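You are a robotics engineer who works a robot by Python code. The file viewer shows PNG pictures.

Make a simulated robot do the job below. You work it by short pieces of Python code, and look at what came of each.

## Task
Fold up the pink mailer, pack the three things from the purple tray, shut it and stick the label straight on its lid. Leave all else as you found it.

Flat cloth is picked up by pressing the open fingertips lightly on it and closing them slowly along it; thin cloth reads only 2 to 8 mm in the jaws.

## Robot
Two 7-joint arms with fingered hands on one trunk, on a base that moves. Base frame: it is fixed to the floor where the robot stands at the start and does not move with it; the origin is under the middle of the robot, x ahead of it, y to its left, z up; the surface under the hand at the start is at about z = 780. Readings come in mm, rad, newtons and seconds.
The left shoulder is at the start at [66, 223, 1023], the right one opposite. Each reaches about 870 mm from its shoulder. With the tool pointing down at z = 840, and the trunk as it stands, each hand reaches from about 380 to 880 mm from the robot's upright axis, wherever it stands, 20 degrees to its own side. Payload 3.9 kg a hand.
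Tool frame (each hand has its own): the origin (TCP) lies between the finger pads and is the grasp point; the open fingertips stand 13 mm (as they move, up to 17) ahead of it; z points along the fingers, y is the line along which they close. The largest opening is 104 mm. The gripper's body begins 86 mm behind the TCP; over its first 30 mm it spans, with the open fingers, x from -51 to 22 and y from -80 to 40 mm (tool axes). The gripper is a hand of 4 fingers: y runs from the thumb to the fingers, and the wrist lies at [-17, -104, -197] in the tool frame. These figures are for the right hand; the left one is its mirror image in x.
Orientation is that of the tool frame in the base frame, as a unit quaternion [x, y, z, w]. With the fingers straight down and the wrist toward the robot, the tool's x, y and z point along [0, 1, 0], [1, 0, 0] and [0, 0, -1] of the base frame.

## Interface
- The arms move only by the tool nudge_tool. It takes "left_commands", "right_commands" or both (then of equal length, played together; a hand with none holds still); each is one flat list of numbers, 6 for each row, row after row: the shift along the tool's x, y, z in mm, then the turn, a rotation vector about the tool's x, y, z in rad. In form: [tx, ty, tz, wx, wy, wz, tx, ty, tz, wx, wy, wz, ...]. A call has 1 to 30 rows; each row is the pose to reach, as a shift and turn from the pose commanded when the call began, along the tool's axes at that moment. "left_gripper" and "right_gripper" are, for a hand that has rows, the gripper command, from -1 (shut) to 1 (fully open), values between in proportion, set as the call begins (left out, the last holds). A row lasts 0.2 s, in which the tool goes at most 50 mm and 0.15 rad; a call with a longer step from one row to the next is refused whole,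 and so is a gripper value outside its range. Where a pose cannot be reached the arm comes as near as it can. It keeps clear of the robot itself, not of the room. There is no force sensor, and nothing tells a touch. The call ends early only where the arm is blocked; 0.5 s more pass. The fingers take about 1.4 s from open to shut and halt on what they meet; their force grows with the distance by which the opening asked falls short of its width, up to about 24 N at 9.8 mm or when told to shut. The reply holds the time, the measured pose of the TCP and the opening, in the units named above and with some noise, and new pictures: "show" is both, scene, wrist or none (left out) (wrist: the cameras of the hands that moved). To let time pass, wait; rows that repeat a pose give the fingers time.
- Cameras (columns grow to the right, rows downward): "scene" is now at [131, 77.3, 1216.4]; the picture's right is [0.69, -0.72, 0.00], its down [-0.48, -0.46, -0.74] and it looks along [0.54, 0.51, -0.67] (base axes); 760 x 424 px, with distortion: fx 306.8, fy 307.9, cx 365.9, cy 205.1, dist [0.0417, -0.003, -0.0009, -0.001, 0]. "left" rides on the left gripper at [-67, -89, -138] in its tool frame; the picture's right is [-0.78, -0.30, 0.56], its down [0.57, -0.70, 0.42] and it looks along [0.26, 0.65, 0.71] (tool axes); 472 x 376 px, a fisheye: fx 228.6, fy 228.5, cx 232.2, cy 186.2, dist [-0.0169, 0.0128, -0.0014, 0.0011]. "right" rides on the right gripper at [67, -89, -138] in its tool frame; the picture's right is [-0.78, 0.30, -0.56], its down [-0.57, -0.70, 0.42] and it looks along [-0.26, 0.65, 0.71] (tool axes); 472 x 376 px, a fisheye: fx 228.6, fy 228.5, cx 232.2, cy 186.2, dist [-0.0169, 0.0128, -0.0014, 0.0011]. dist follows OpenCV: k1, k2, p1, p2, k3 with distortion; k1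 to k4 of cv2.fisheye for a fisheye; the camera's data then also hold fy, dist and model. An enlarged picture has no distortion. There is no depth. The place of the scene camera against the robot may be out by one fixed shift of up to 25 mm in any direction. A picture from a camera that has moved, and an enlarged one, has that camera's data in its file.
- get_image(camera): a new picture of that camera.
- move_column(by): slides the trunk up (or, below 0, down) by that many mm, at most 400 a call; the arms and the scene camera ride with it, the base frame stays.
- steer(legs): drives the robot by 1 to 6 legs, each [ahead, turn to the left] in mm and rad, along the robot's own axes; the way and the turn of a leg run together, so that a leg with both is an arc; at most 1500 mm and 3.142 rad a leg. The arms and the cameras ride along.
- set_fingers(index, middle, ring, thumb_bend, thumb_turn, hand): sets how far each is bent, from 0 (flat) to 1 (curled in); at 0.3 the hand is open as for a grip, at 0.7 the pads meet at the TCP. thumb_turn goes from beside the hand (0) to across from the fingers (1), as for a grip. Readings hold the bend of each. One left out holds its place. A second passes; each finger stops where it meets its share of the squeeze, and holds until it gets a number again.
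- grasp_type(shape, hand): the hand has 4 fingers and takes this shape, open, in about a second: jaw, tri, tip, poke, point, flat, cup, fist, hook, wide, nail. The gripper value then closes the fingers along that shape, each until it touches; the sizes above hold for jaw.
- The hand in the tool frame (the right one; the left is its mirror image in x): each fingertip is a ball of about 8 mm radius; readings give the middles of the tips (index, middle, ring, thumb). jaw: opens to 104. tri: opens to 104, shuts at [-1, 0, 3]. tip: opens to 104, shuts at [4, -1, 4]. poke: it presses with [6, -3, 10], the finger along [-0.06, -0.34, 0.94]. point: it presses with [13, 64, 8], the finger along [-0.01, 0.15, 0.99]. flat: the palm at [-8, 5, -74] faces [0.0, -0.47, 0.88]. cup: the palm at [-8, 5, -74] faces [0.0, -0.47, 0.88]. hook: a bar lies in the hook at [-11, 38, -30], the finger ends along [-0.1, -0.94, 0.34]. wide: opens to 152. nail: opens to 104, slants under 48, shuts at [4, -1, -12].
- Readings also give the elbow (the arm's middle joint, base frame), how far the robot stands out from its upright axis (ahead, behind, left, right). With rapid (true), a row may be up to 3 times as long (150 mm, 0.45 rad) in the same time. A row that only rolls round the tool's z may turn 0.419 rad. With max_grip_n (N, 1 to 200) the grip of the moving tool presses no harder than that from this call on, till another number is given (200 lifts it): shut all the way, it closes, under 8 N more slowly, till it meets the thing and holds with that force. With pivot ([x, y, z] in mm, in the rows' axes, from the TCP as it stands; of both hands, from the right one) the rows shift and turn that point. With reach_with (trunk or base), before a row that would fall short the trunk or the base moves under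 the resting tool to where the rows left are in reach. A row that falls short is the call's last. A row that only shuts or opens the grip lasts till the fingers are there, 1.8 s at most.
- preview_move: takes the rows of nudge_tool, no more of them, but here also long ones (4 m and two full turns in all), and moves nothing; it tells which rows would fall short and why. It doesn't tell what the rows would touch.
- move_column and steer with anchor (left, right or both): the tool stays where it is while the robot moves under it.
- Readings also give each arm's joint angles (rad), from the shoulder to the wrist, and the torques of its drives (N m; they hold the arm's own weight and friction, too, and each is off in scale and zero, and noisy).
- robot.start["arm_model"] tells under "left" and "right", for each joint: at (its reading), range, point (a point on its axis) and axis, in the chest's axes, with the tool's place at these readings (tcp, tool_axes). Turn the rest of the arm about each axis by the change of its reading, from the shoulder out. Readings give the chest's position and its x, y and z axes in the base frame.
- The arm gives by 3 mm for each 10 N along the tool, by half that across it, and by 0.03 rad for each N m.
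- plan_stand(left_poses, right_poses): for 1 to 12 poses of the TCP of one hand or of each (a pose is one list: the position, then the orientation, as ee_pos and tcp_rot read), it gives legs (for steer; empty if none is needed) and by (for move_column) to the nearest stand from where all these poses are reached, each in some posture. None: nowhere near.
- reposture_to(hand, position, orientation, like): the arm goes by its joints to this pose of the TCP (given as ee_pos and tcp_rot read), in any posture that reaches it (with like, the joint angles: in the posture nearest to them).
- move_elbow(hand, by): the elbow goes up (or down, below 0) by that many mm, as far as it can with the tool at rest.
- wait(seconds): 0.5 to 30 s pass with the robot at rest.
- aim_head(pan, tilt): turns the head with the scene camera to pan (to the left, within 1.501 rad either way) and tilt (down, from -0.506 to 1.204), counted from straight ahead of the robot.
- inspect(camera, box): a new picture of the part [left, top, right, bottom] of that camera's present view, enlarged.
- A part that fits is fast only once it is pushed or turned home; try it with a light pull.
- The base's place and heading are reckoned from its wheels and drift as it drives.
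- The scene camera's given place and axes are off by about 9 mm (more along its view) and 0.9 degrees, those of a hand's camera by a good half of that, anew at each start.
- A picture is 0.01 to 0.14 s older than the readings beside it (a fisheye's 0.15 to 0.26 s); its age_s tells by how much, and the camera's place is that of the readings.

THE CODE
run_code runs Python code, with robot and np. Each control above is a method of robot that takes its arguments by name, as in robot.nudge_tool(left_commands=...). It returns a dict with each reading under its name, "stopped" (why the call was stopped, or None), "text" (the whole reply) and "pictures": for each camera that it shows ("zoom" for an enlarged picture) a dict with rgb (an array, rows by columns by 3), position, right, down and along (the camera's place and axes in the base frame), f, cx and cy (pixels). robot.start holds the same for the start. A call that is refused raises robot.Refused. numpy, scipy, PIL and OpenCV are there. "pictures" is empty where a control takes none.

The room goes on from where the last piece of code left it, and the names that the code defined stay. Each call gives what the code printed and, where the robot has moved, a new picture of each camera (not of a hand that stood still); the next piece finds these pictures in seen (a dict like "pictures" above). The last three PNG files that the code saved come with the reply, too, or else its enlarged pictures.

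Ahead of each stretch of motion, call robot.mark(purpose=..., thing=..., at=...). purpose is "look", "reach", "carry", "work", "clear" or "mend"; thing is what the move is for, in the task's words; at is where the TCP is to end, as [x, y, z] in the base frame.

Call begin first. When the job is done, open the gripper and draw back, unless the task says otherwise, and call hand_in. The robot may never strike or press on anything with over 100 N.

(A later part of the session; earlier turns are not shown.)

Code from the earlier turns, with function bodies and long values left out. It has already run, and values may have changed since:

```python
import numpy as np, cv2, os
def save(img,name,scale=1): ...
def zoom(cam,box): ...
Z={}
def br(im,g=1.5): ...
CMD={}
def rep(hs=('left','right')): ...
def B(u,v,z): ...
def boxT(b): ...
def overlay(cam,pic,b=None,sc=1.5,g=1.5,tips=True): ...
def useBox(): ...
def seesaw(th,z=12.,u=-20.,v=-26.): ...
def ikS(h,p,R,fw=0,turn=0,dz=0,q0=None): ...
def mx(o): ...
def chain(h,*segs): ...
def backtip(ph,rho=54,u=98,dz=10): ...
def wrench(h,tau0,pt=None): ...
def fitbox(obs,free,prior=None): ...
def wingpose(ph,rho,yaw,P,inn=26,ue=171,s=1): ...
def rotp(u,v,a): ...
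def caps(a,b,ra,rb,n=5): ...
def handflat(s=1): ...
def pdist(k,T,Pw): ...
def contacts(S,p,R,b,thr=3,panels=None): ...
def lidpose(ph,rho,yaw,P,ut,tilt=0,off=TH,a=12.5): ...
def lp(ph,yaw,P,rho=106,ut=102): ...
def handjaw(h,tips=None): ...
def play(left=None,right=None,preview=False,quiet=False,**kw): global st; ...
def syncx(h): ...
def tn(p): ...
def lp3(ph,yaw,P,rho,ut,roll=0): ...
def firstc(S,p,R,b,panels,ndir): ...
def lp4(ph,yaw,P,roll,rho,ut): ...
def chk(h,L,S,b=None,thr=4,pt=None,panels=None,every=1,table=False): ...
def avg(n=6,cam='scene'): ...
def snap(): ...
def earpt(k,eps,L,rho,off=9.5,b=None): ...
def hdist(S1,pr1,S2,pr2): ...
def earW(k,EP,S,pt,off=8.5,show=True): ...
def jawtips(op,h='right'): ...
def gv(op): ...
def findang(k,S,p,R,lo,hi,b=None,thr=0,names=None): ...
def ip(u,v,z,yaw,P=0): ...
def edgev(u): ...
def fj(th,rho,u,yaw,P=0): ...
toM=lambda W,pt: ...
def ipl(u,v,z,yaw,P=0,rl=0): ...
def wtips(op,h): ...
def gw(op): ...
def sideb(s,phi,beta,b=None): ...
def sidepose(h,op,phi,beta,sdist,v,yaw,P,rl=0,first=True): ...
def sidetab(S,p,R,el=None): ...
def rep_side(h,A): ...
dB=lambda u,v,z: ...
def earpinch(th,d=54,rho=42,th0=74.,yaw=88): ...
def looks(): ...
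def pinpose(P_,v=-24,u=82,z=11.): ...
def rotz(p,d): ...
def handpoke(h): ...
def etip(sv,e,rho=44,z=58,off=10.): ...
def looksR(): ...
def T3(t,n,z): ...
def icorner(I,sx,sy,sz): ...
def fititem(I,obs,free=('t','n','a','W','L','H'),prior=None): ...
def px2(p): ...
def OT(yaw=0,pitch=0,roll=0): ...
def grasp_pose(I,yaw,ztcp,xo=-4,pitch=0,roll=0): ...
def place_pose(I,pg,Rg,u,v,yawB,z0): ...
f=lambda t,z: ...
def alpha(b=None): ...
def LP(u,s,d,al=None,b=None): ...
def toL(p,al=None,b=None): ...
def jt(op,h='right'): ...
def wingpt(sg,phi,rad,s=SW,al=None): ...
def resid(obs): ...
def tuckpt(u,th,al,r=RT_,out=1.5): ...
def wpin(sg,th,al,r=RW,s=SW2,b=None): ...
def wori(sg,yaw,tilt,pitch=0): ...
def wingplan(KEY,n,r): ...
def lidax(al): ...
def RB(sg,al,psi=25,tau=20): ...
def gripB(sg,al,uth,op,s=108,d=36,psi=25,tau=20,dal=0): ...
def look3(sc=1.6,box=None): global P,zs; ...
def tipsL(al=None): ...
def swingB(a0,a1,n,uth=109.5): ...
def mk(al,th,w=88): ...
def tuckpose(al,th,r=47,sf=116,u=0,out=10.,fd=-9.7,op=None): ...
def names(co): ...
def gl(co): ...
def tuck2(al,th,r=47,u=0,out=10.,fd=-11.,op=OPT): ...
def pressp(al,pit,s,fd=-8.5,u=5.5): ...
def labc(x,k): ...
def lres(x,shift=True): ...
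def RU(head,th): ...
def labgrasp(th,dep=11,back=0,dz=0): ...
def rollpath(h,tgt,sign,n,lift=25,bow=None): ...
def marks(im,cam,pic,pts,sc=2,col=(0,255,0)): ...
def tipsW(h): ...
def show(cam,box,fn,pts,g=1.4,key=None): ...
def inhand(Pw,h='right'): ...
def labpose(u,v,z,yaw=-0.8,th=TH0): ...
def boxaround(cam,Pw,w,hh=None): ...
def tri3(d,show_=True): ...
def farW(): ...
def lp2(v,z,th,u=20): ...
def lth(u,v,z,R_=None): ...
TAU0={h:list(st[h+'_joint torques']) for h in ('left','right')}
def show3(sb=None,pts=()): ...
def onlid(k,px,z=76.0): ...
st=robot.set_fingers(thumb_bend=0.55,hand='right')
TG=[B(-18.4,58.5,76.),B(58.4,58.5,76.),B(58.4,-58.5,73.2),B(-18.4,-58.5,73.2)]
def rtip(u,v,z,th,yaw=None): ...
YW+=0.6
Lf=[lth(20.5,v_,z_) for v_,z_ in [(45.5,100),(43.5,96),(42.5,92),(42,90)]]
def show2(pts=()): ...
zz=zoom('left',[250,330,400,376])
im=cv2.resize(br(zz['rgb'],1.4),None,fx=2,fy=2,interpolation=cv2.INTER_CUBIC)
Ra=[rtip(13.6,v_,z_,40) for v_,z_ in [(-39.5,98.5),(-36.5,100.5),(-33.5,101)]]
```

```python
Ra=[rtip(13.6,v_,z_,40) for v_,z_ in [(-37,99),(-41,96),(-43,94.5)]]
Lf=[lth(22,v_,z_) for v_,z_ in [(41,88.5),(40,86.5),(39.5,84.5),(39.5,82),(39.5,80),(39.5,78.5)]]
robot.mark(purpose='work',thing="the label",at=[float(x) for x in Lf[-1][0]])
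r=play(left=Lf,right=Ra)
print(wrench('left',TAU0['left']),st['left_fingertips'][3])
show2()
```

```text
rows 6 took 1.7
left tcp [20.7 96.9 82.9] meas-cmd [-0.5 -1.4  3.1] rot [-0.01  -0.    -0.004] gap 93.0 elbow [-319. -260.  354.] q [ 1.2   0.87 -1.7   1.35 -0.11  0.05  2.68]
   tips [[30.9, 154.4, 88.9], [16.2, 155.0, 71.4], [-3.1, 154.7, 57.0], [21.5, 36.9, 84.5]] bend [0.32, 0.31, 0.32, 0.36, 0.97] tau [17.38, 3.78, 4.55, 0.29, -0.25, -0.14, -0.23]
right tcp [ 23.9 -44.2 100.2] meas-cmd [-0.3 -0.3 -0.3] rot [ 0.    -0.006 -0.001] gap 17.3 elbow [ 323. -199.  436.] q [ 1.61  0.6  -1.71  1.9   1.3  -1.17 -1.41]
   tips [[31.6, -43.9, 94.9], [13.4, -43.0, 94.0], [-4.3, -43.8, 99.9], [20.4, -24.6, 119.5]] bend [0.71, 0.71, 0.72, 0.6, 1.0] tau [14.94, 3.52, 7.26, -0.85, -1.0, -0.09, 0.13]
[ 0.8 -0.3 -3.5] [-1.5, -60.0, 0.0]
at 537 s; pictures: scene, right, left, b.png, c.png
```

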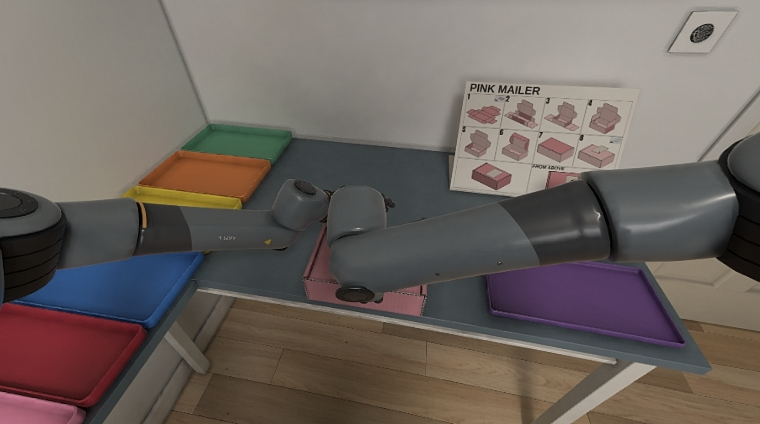

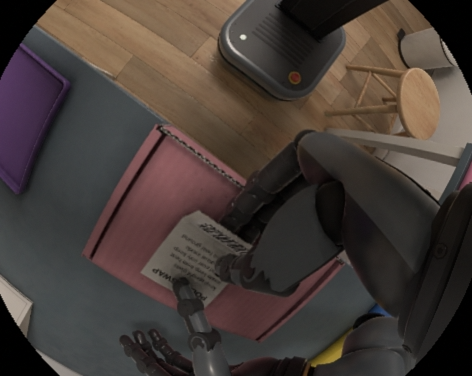

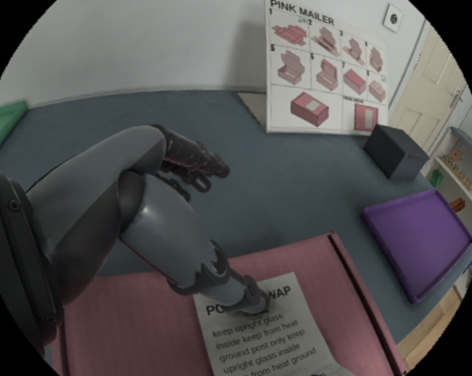

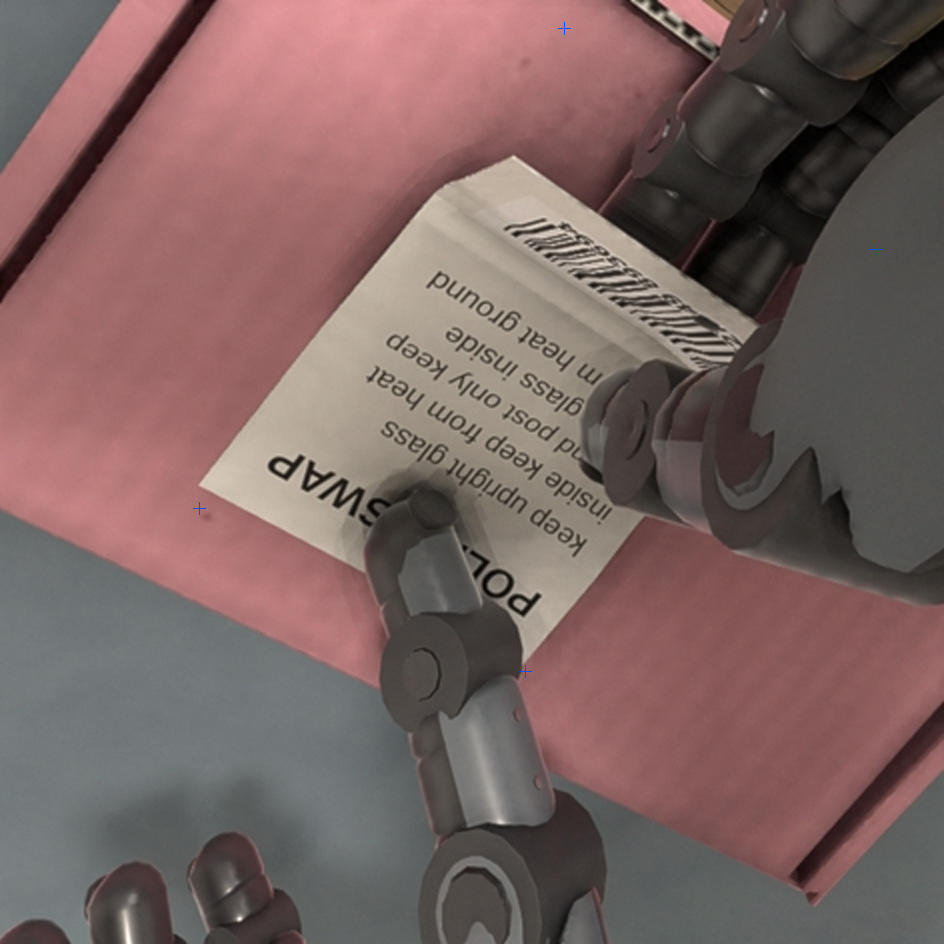

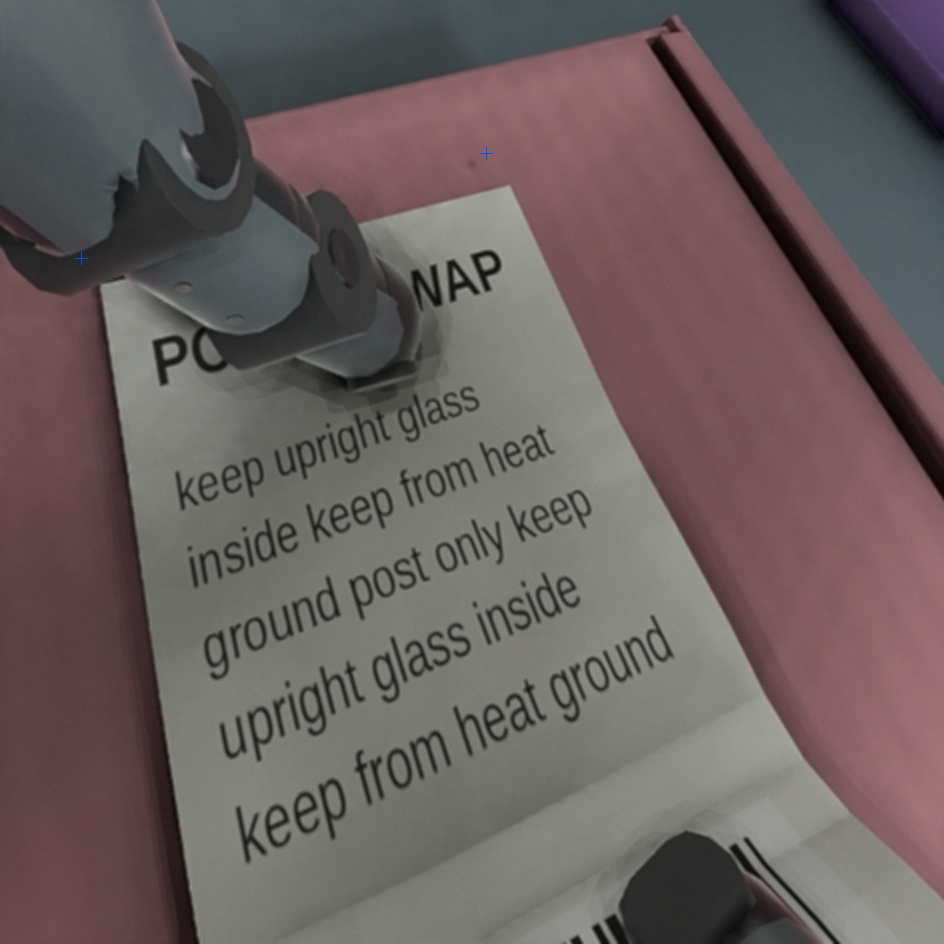

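```python
Lf=[lth(u_,v_,z_) for u_,v_,z_ in [(20,40,76.5),(13,41,76),(4,42,76),(-4,42,76),(-10,42,76)]]
robot.mark(purpose='work',thing="the label",at=[float(x) for x in Lf[-1][0]])
r=play(left=Lf)
print(wrench('left',TAU0['left']),st['left_fingertips'][3])
show2()
```

```text
rows 5 took 1.5
left tcp [-9.2 98.7 83.5] meas-cmd [ 1.6 -2.1  6.2] rot [-0.018 -0.008  0.003] gap 104.3 elbow [-328. -271.  352.] q [ 1.17  0.92 -1.68  1.34 -0.1   0.1   2.65]
   tips [[0.6, 156.3, 89.1], [-13.9, 156.6, 71.5], [-33.2, 156.1, 56.9], [-4.9, 44.2, 85.0]] bend [0.32, 0.31, 0.32, 0.4, 0.96] tau [13.4, 6.24, 2.45, -1.78, -0.9, -0.65, -1.06]
[-3.8 -0.6 -7.7] [-3.3, -54.5, 2.6]
at 539 s; pictures: scene, left, b.png, c.png
```

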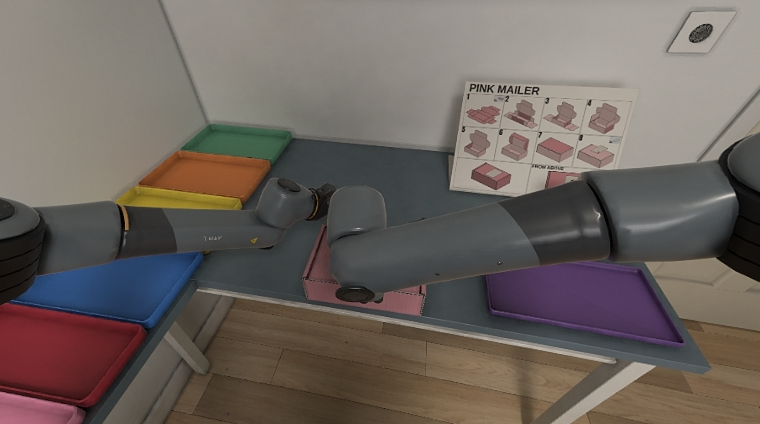

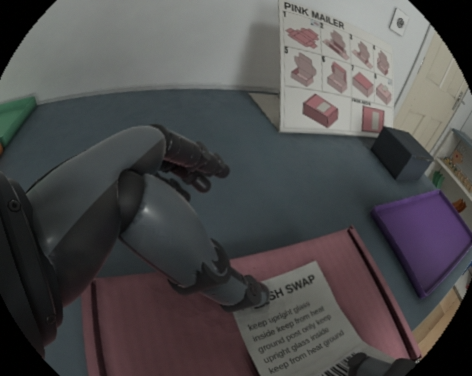

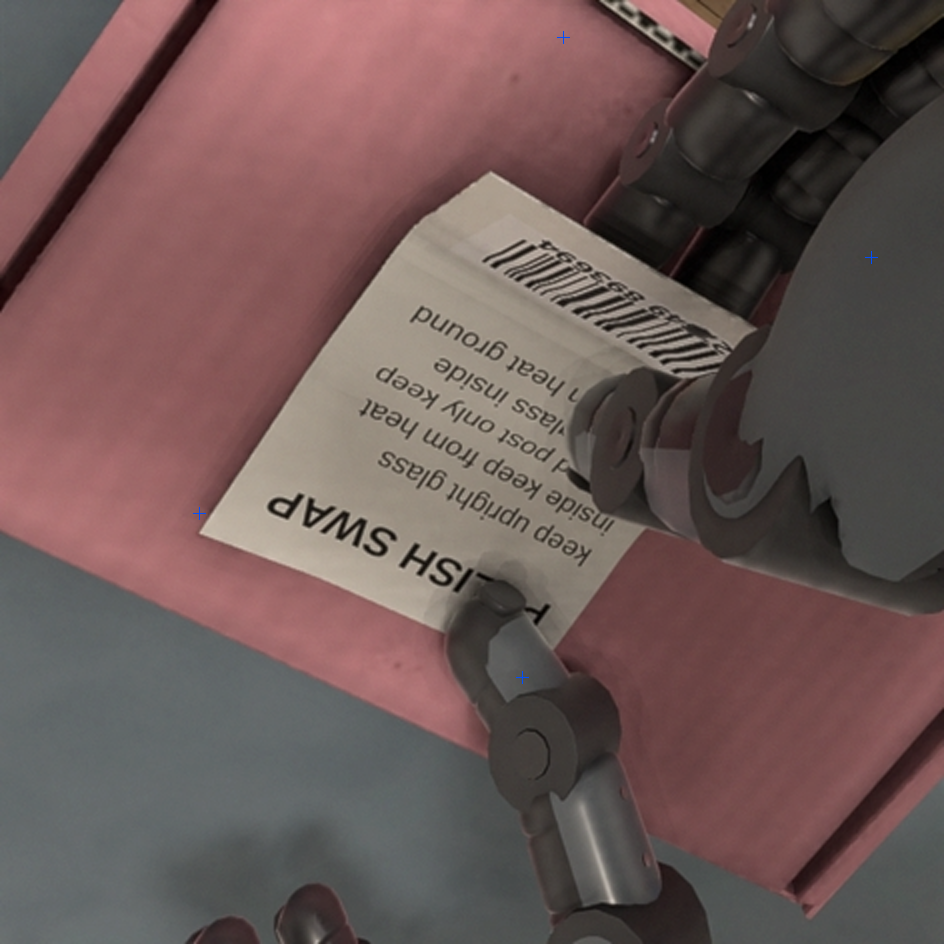

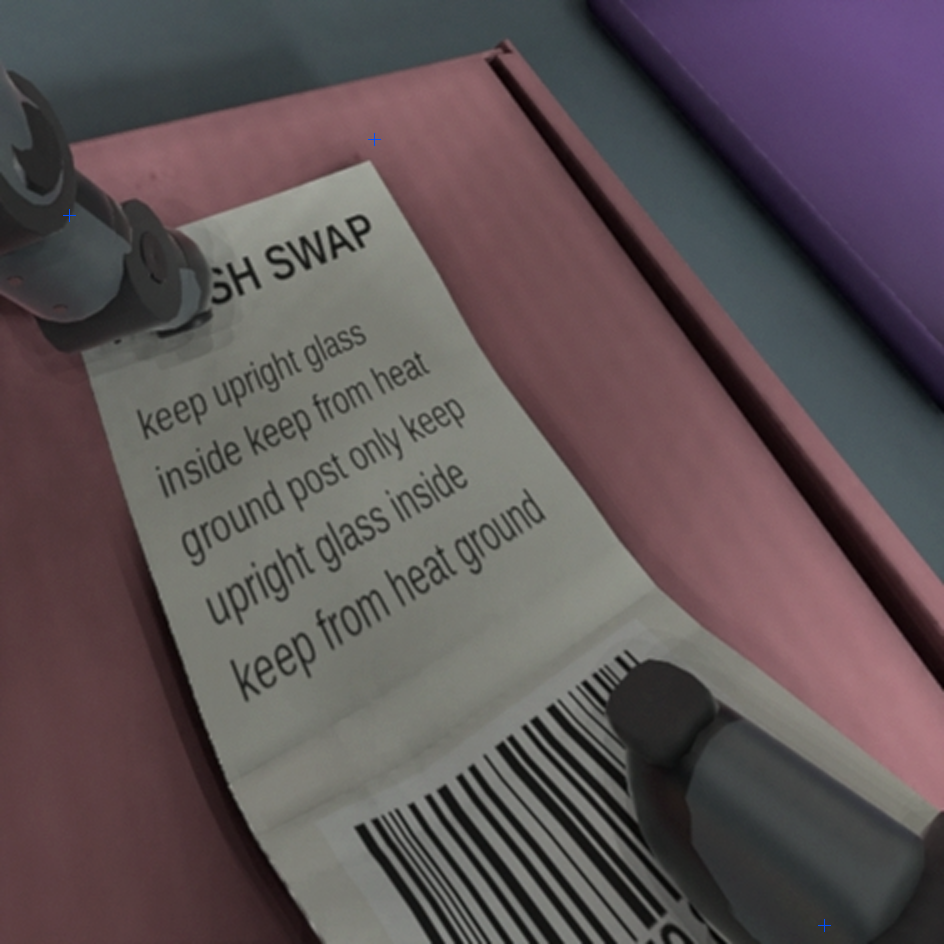

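```python
print('left: BR',onlid('l',(370,161),75.5),'far edge',onlid('l',(180,229),75.5),'R edge',onlid('l',(440,277),75.3),onlid('l',(490,362),75),onlid('l',(655,585),74),'L edge',onlid('l',(88,372),75),onlid('l',(133,520),75),onlid('l',(228,780),74),'lid back edge',onlid('l',(75,143)),onlid('l',(485,55)),'lid right edge',onlid('l',(487,62)),onlid('l',(944,690),75))
print('right: BR',onlid('r',(199,531),75.5),'far edge',onlid('r',(440,625),75.5),'L edge',onlid('r',(558,640),75.5),onlid('r',(640,535),75),'R edge',onlid('r',(312,365),75),onlid('r',(415,225),74),'lid back edge',onlid('r',(0,530)),onlid('r',(782,887)))
zz=zoom('left',[215,245,345,376]); Z['l2']=zz; save(br(zz['rgb'],1.4),'a.png',2)
zz=zoom('right',[130,190,260,320]); Z['r2']=zz; save(br(zz['rgb'],1.5),'b.png',2)
```

```text
left: BR [54.6 54.1] far edge [ 3.7 50.5] R edge [55.4 28. ] [55.9 11.9] [ 63.1 -23.9] L edge [-22.6  31.3] [-21.7   9.8] [-18.  -19.9] lid back edge [-12.6  73.2] [105.2  73. ] lid right edge [104.2  71. ] [102.4 -49. ]
right: BR [56.1 62.4] far edge [ 3.7 56.8] L edge [-19.5  47.2] [-18.4  17.4] R edge [58.4 20.5] [ 59.  -13.6] lid back edge [86.7 80.8] [-108.    77.1]
at 539 s; pictures: a.png, b.png
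```

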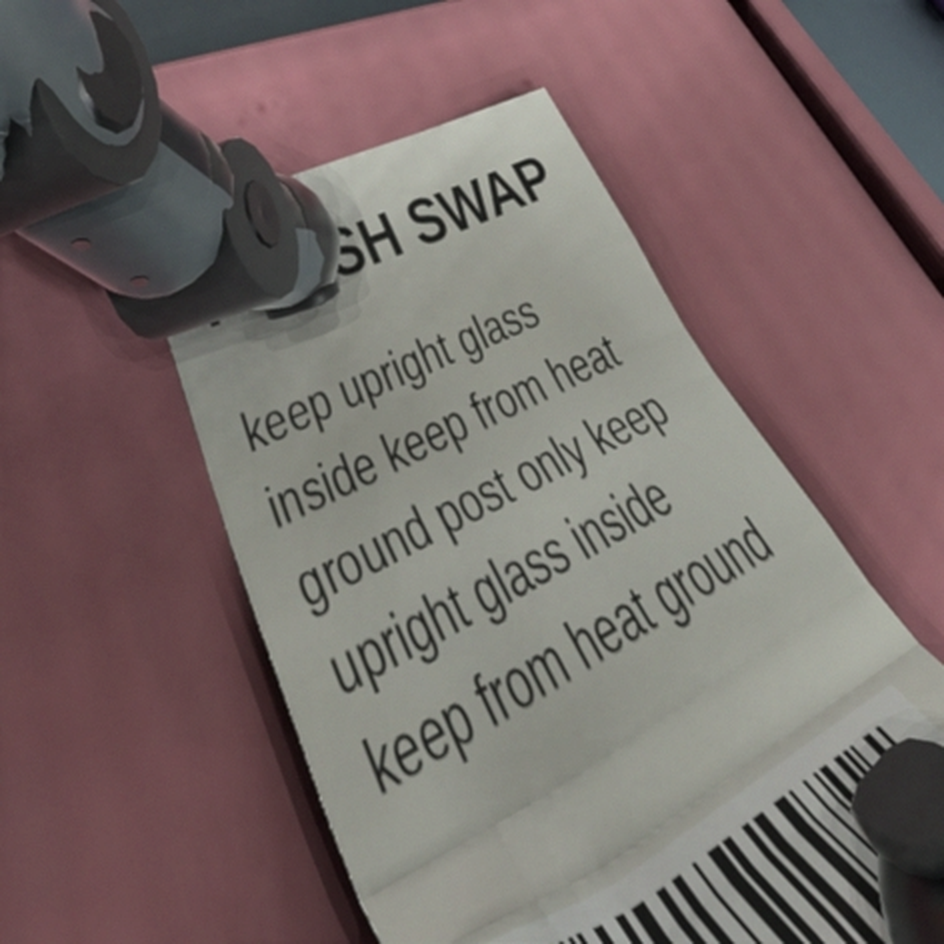

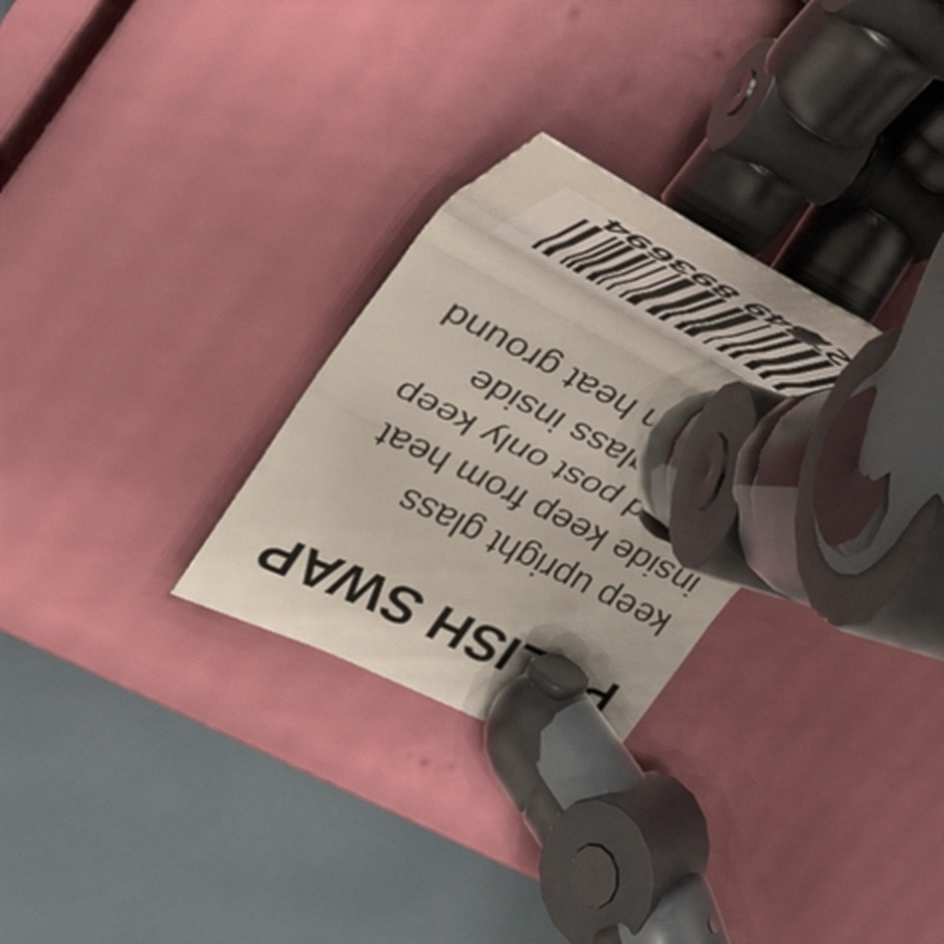

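```python
Lf=[lth(u_,v_,z_) for u_,v_,z_ in [(-6,42,81),(-4,42,87),(2,38,94),(12,28,97),(21,18,96)]]
robot.mark(purpose='work',thing="the label",at=[float(x) for x in lth(21,10,78)[0]])
r=play(left=Lf)
print(wrench('left',TAU0['left']),st['left_fingertips'][3])
show2()
```

```text
rows 5 took 1.4
left tcp [18.6 76.7 96.8] meas-cmd [-1.6 -0.1 -0.5] rot [-0.002 -0.002  0.001] gap 101.5 elbow [-334. -271.  368.] q [ 1.22  0.95 -1.72  1.49 -0.11 -0.02  2.68]
   tips [[28.4, 134.3, 103.2], [13.8, 134.9, 85.7], [-5.5, 134.6, 71.2], [19.4, 19.1, 95.0]] bend [0.32, 0.31, 0.32, 0.34, 0.98] tau [18.21, 4.76, 6.13, 0.19, -0.14, -0.14, -0.07]
[-0.7 -1.4 -0.4] [0.8, -57.6, 2.0]
at 540 s; pictures: scene, left, b.png, c.png
```

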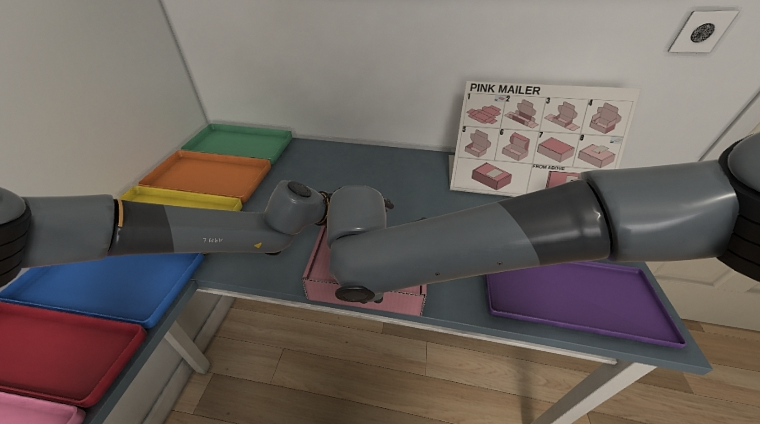

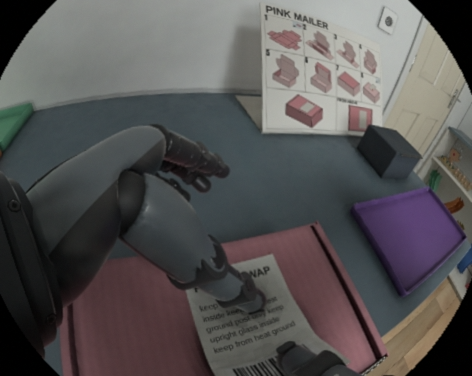

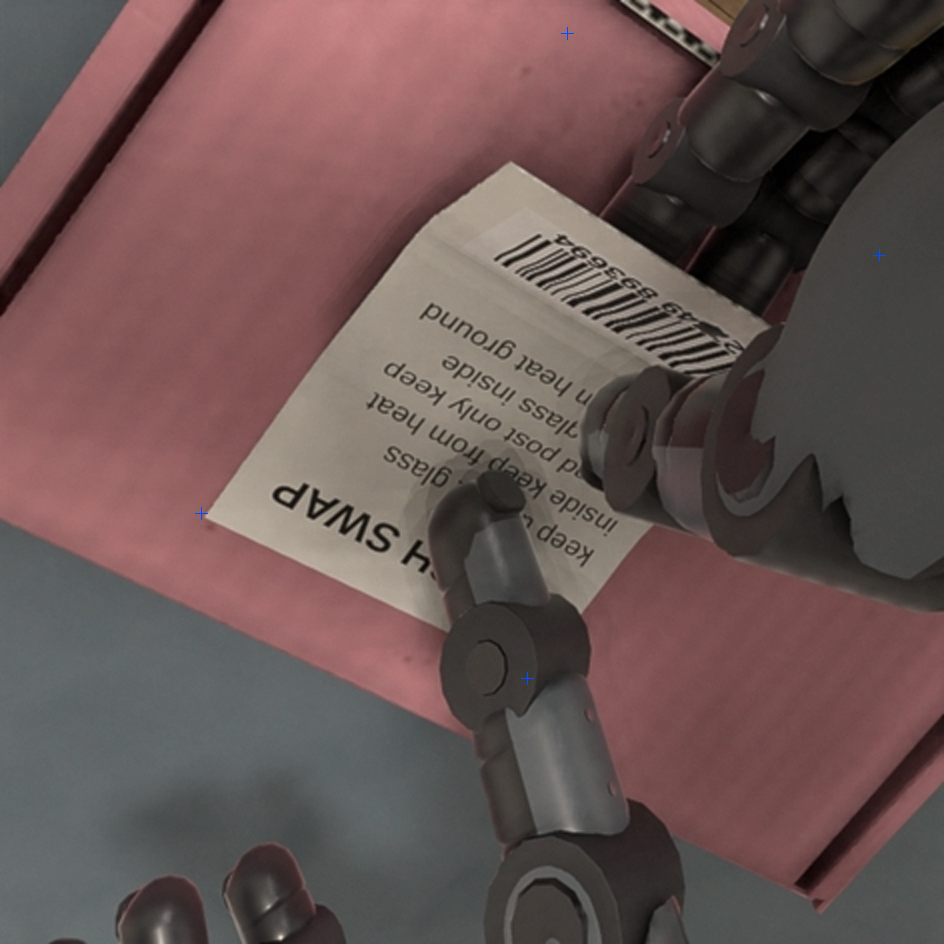

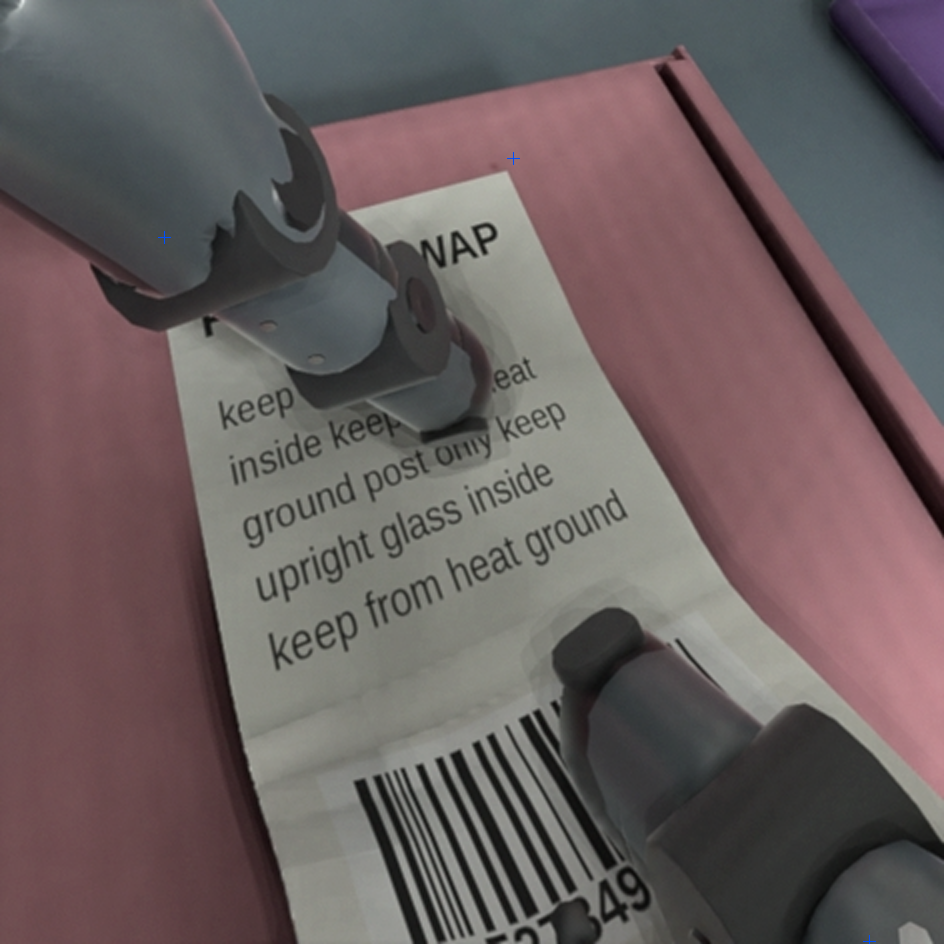

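```python
print('left: BR',onlid('l',(507,171),75.5),'far edge',onlid('l',(360,209),75.5),'R edge',onlid('l',(545,255),75.3),onlid('l',(585,340),75),onlid('l',(728,578),74),'L edge',onlid('l',(167,333),75),onlid('l',(187,445),75),onlid('l',(243,740),74),'lid back edge',onlid('l',(315,127)),onlid('l',(650,62)),'lid right edge',onlid('l',(655,69)),onlid('l',(944,540),75))
print('right: BR',onlid('r',(206,518),75.5),'far edge',onlid('r',(440,629),75.5),'L edge',onlid('r',(585,610),75.5),onlid('r',(652,523),75),'R edge',onlid('r',(320,362),75),onlid('r',(430,218),74),'lid back edge',onlid('r',(0,520)),onlid('r',(793,884)),'lid right',onlid('r',(0,317),75.5),onlid('r',(222,0),74.5))
```

```text
left: BR [55.9 56.1] far edge [21.1 55.2] R edge [55.9 37. ] [56.2 20.1] [ 62.5 -19.5] L edge [-20.5  41.2] [-19.9  22.9] [-18.3 -14.3] lid back edge [16.9 75.3] [105.6  75.1] lid right edge [105.7  72.9] [104.3 -26.3]
right: BR [56.9 59.3] far edge [ 4.  57.9] L edge [-18.7  38.6] [-17.7  14.4] R edge [57.8 19.6] [ 57.8 -15.6] lid back edge [87.7 78.7] [-107.9   75.6] lid right [108.4  42. ] [108.9 -28.9]
at 540 s; pictures: none, as the robot has not moved
```

```python
Lf=[lth(u_,v_,z_) for u_,v_,z_ in [(32,26,95),(43,35,91),(46.5,38,86),(47,38.5,81),(47,39,77),(47,39,76),(47,39,82),(45,37,90),(32,31,93),(23,28.5,88),(22,28,83),(22,28.5,78),(22,29,74),(22,29,71.5)]]
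robot.mark(purpose='work',thing="the label",at=[float(x) for x in Lf[-1][0]])
r=play(left=Lf)
print(wrench('left',TAU0['left']),st['left_fingertips'][3])
show2()
```

```text
rows 14 took 3.3
left tcp [19.5 88.5 78.6] meas-cmd [-1.7  0.7  5.8] rot [-0.016 -0.005 -0.001] gap 100.2 elbow [-324. -266.  352.] q [ 1.18  0.89 -1.7   1.39 -0.07  0.02  2.63]
   tips [[29.4, 146.1, 84.2], [14.9, 146.5, 66.7], [-4.4, 146.1, 52.2], [21.8, 27.4, 81.5]] bend [0.32, 0.31, 0.32, 0.31, 0.95] tau [13.54, 2.71, 2.6, 1.18, -1.03, -0.29, -0.83]
[ 1.2 -2.2 -8.3] [-3.1, -61.2, 0.4]
at 544 s; pictures: scene, left, b.png, c.png
```

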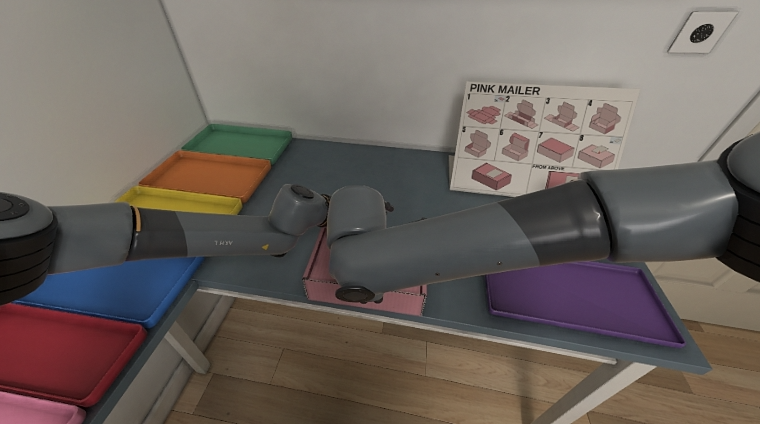

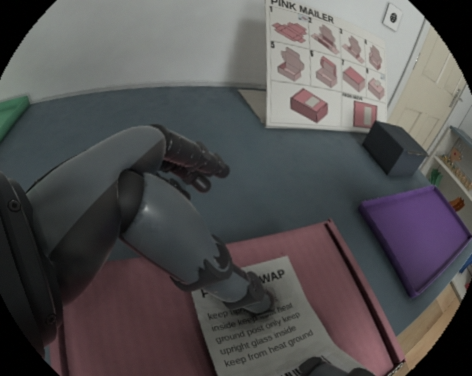

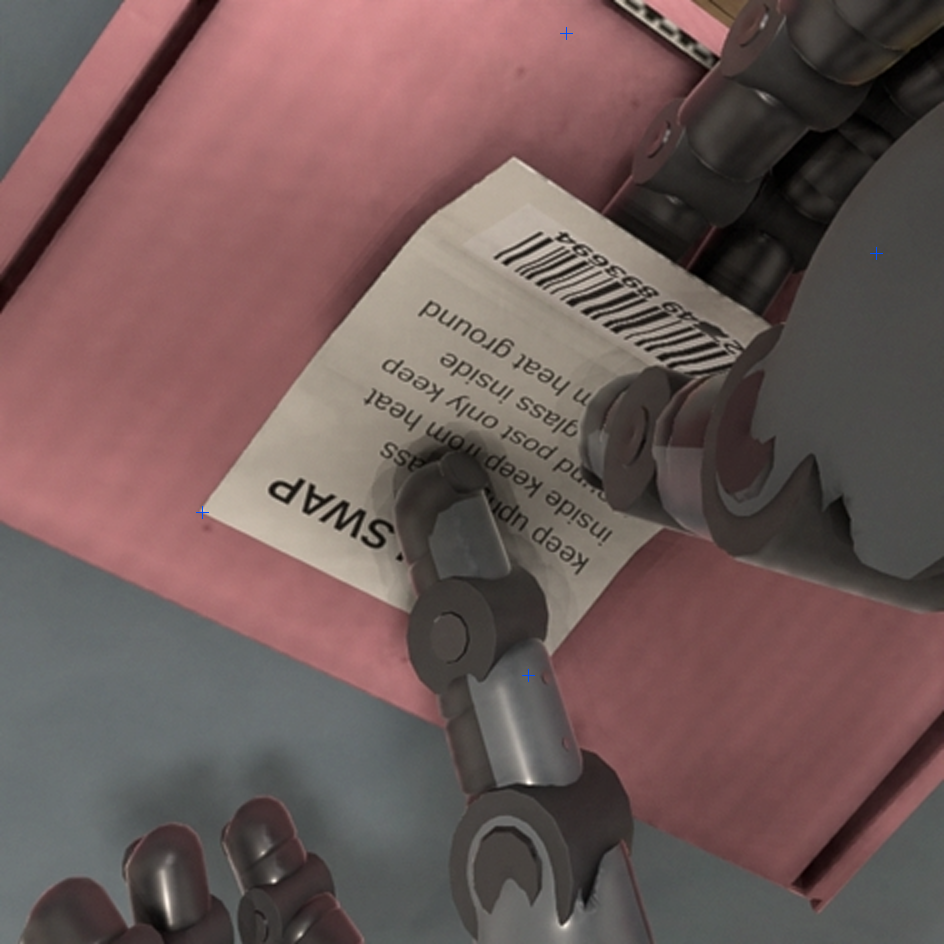

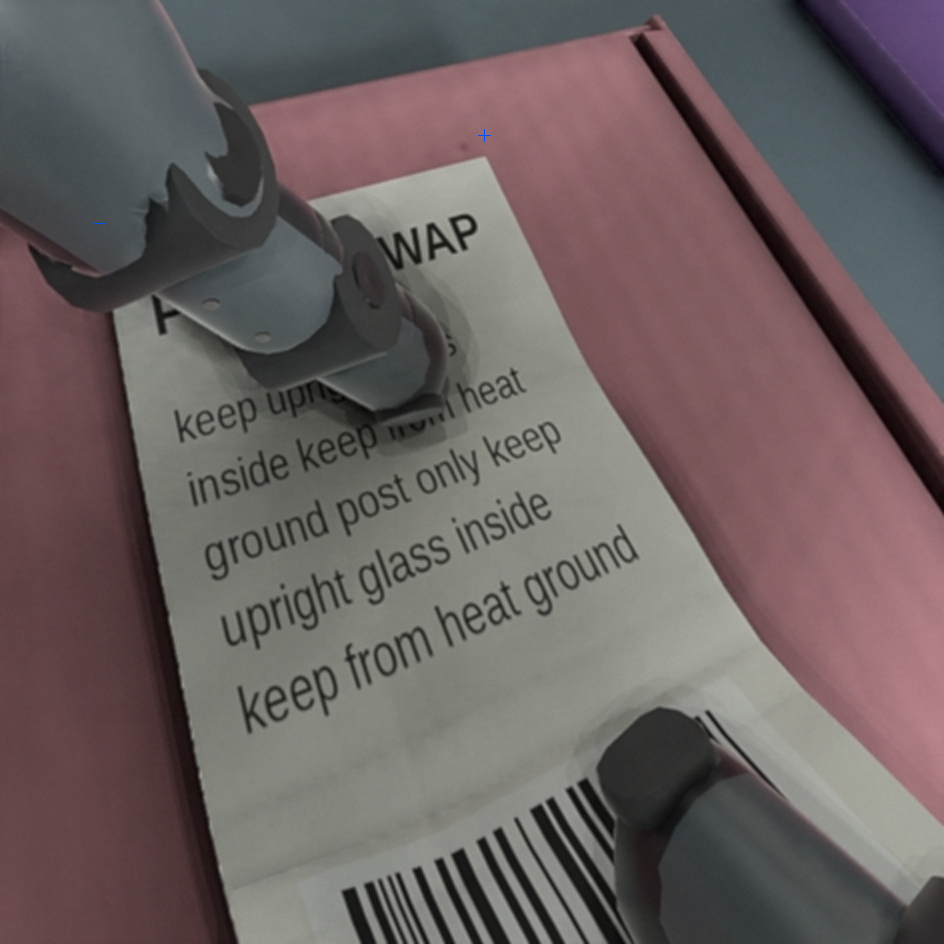

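```python
pr,Rr=CMD['right']; yv=Rr[:,1]
robot.mark(purpose='clear',thing="the label",at=[float(x) for x in pr-yv*12+dB(0,-40,0)])
play(right=[(pr-yv*6+dB(0,0,-1),Rr),(pr-yv*11+dB(0,0,-2),Rr)],quiet=True)
TAU0['right']=list(st['right_joint torques'])
r=play(right=[(pr-yv*13+dB(0,0,-1),Rr)]*2,right_gripper=gv(24))
print(wrench('left',TAU0['left']),wrench('right',TAU0['right']),st['right_fingertips'])
show2()
```

```text
rows 2 took 1.6
right tcp [ 22.9 -35.4 109.4] meas-cmd [-1.3  0.1 -0. ] rot [ 0.001 -0.008 -0.006] gap 26.8 elbow [ 325. -199.  440.] q [ 1.61  0.6  -1.7   1.87  1.33 -1.17 -1.44]
   tips [[32.4, -46.3, 91.5], [13.1, -45.3, 92.1], [-8.3, -46.8, 92.7], [22.4, -19.0, 123.2]] bend [0.61, 0.61, 0.6, 0.6, 1.0] tau [15.3, 4.12, 7.33, -0.76, -1.07, 0.01, 0.26]
[  1.2   7.2 -15.7] [-1.4  0.3  0.1] [[9.4, 20.8, 3.2], [-9.9, 19.6, 3.4], [-31.3, 20.0, 1.7], [-0.5, -21.1, 3.7]]
at 546 s; pictures: scene, right, left, b.png, c.png
```

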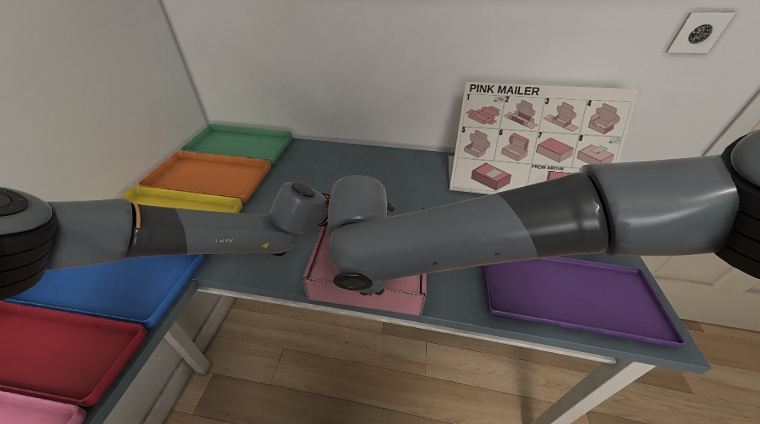

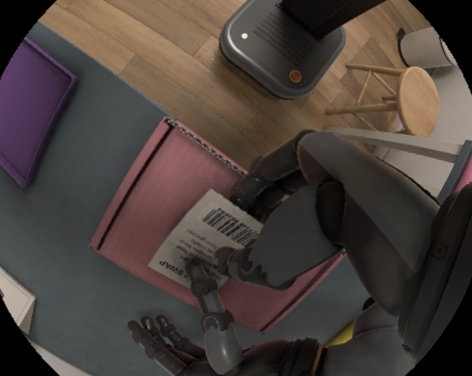

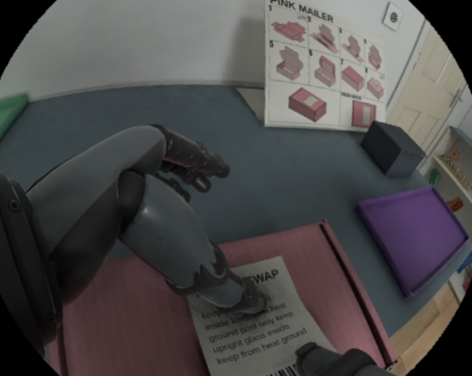

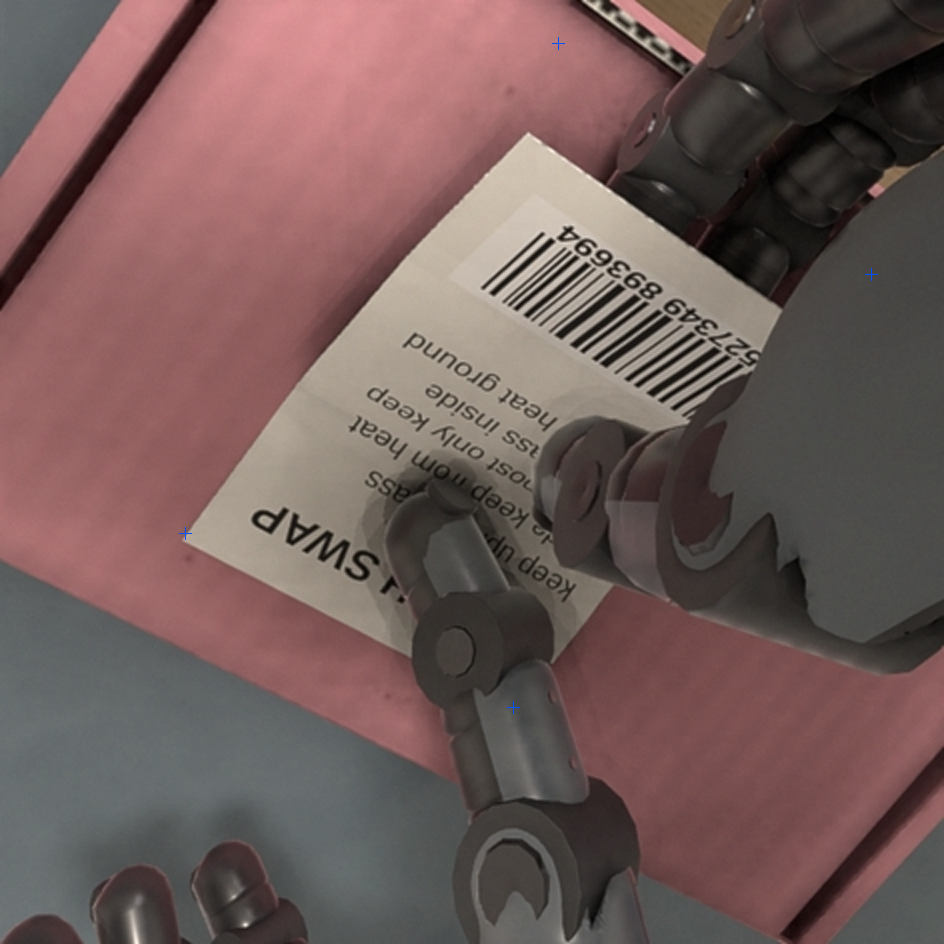

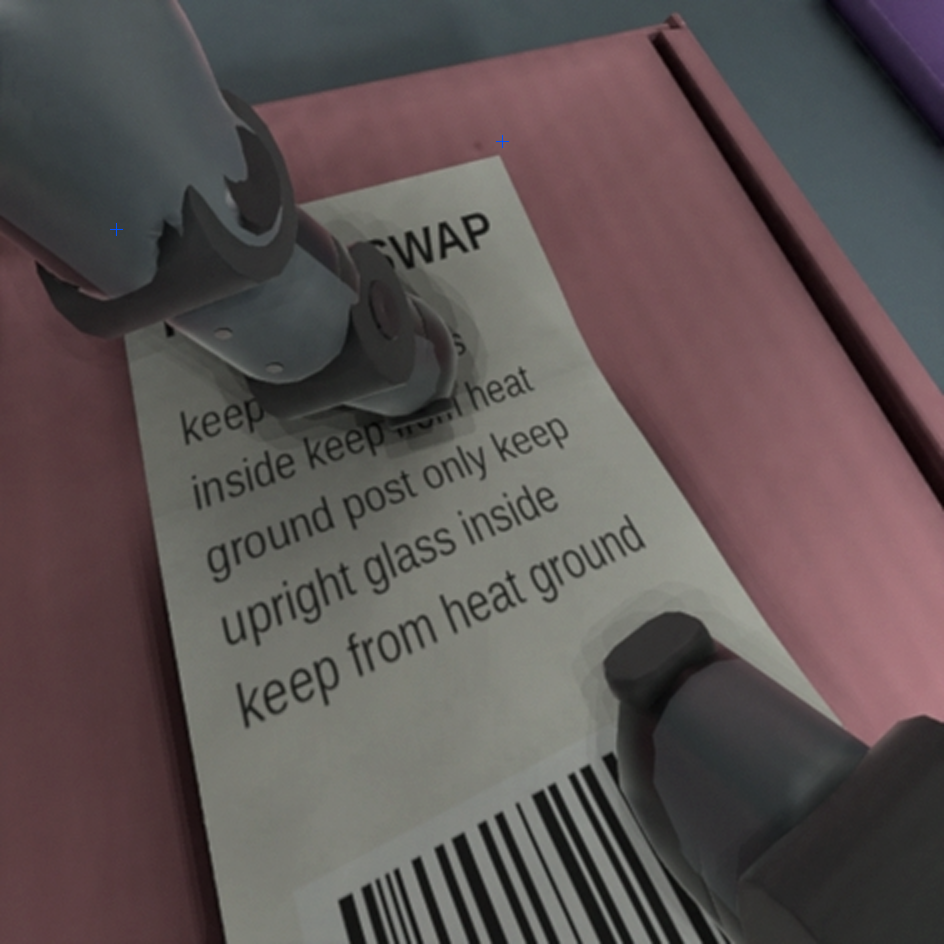

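```python
rep(['left'])
pr,Rr=CMD['right']
r=play(right=[(pr+dB(0,a_,b_),Rr) for a_,b_ in [(-3,0.7),(-7,1.5),(-12,2)]])
print(wrench('left',TAU0['left']),wrench('right',TAU0['right']),st['right_fingertips'])
show2()
```

```text
left tcp [21.5 85.1 82.4] meas-cmd [ 0.3 -2.7  9.6] rot [-0.029 -0.009 -0.002] gap 103.9 elbow [-321. -264.  358.] q [ 1.21  0.89 -1.72  1.4  -0.05  0.03  2.65]
   tips [[31.5, 142.7, 87.4], [17.0, 142.9, 69.7], [-2.2, 142.3, 55.2], [22.2, 25.6, 83.8]] bend [0.32, 0.31, 0.32, 0.39, 0.98] tau [11.59, 4.19, 1.27, -3.05, -1.16, -1.18, -1.28]
rows 3 took 0.8
right tcp [ 23.2 -47.8 110.7] meas-cmd [-1.  -0.3 -0.7] rot [ 0.005 -0.006 -0.006] gap 26.8 elbow [ 330. -198.  440.] q [ 1.62  0.61 -1.7   1.92  1.32 -1.18 -1.41]
   tips [[32.6, -58.7, 92.7], [13.3, -57.6, 93.4], [-8.1, -59.1, 94.1], [22.7, -31.5, 124.6]] bend [0.61, 0.61, 0.6, 0.6, 1.0] tau [15.3, 4.86, 7.5, -0.94, -1.06, -0.18, 0.17]
[  1.    7.3 -16. ] [-0.4  0.3  1. ] [[9.4, 20.8, 3.2], [-9.9, 19.6, 3.4], [-31.3, 20.0, 1.7], [-0.5, -21.1, 3.7]]
at 547 s; pictures: scene, right, b.png, c.png
```

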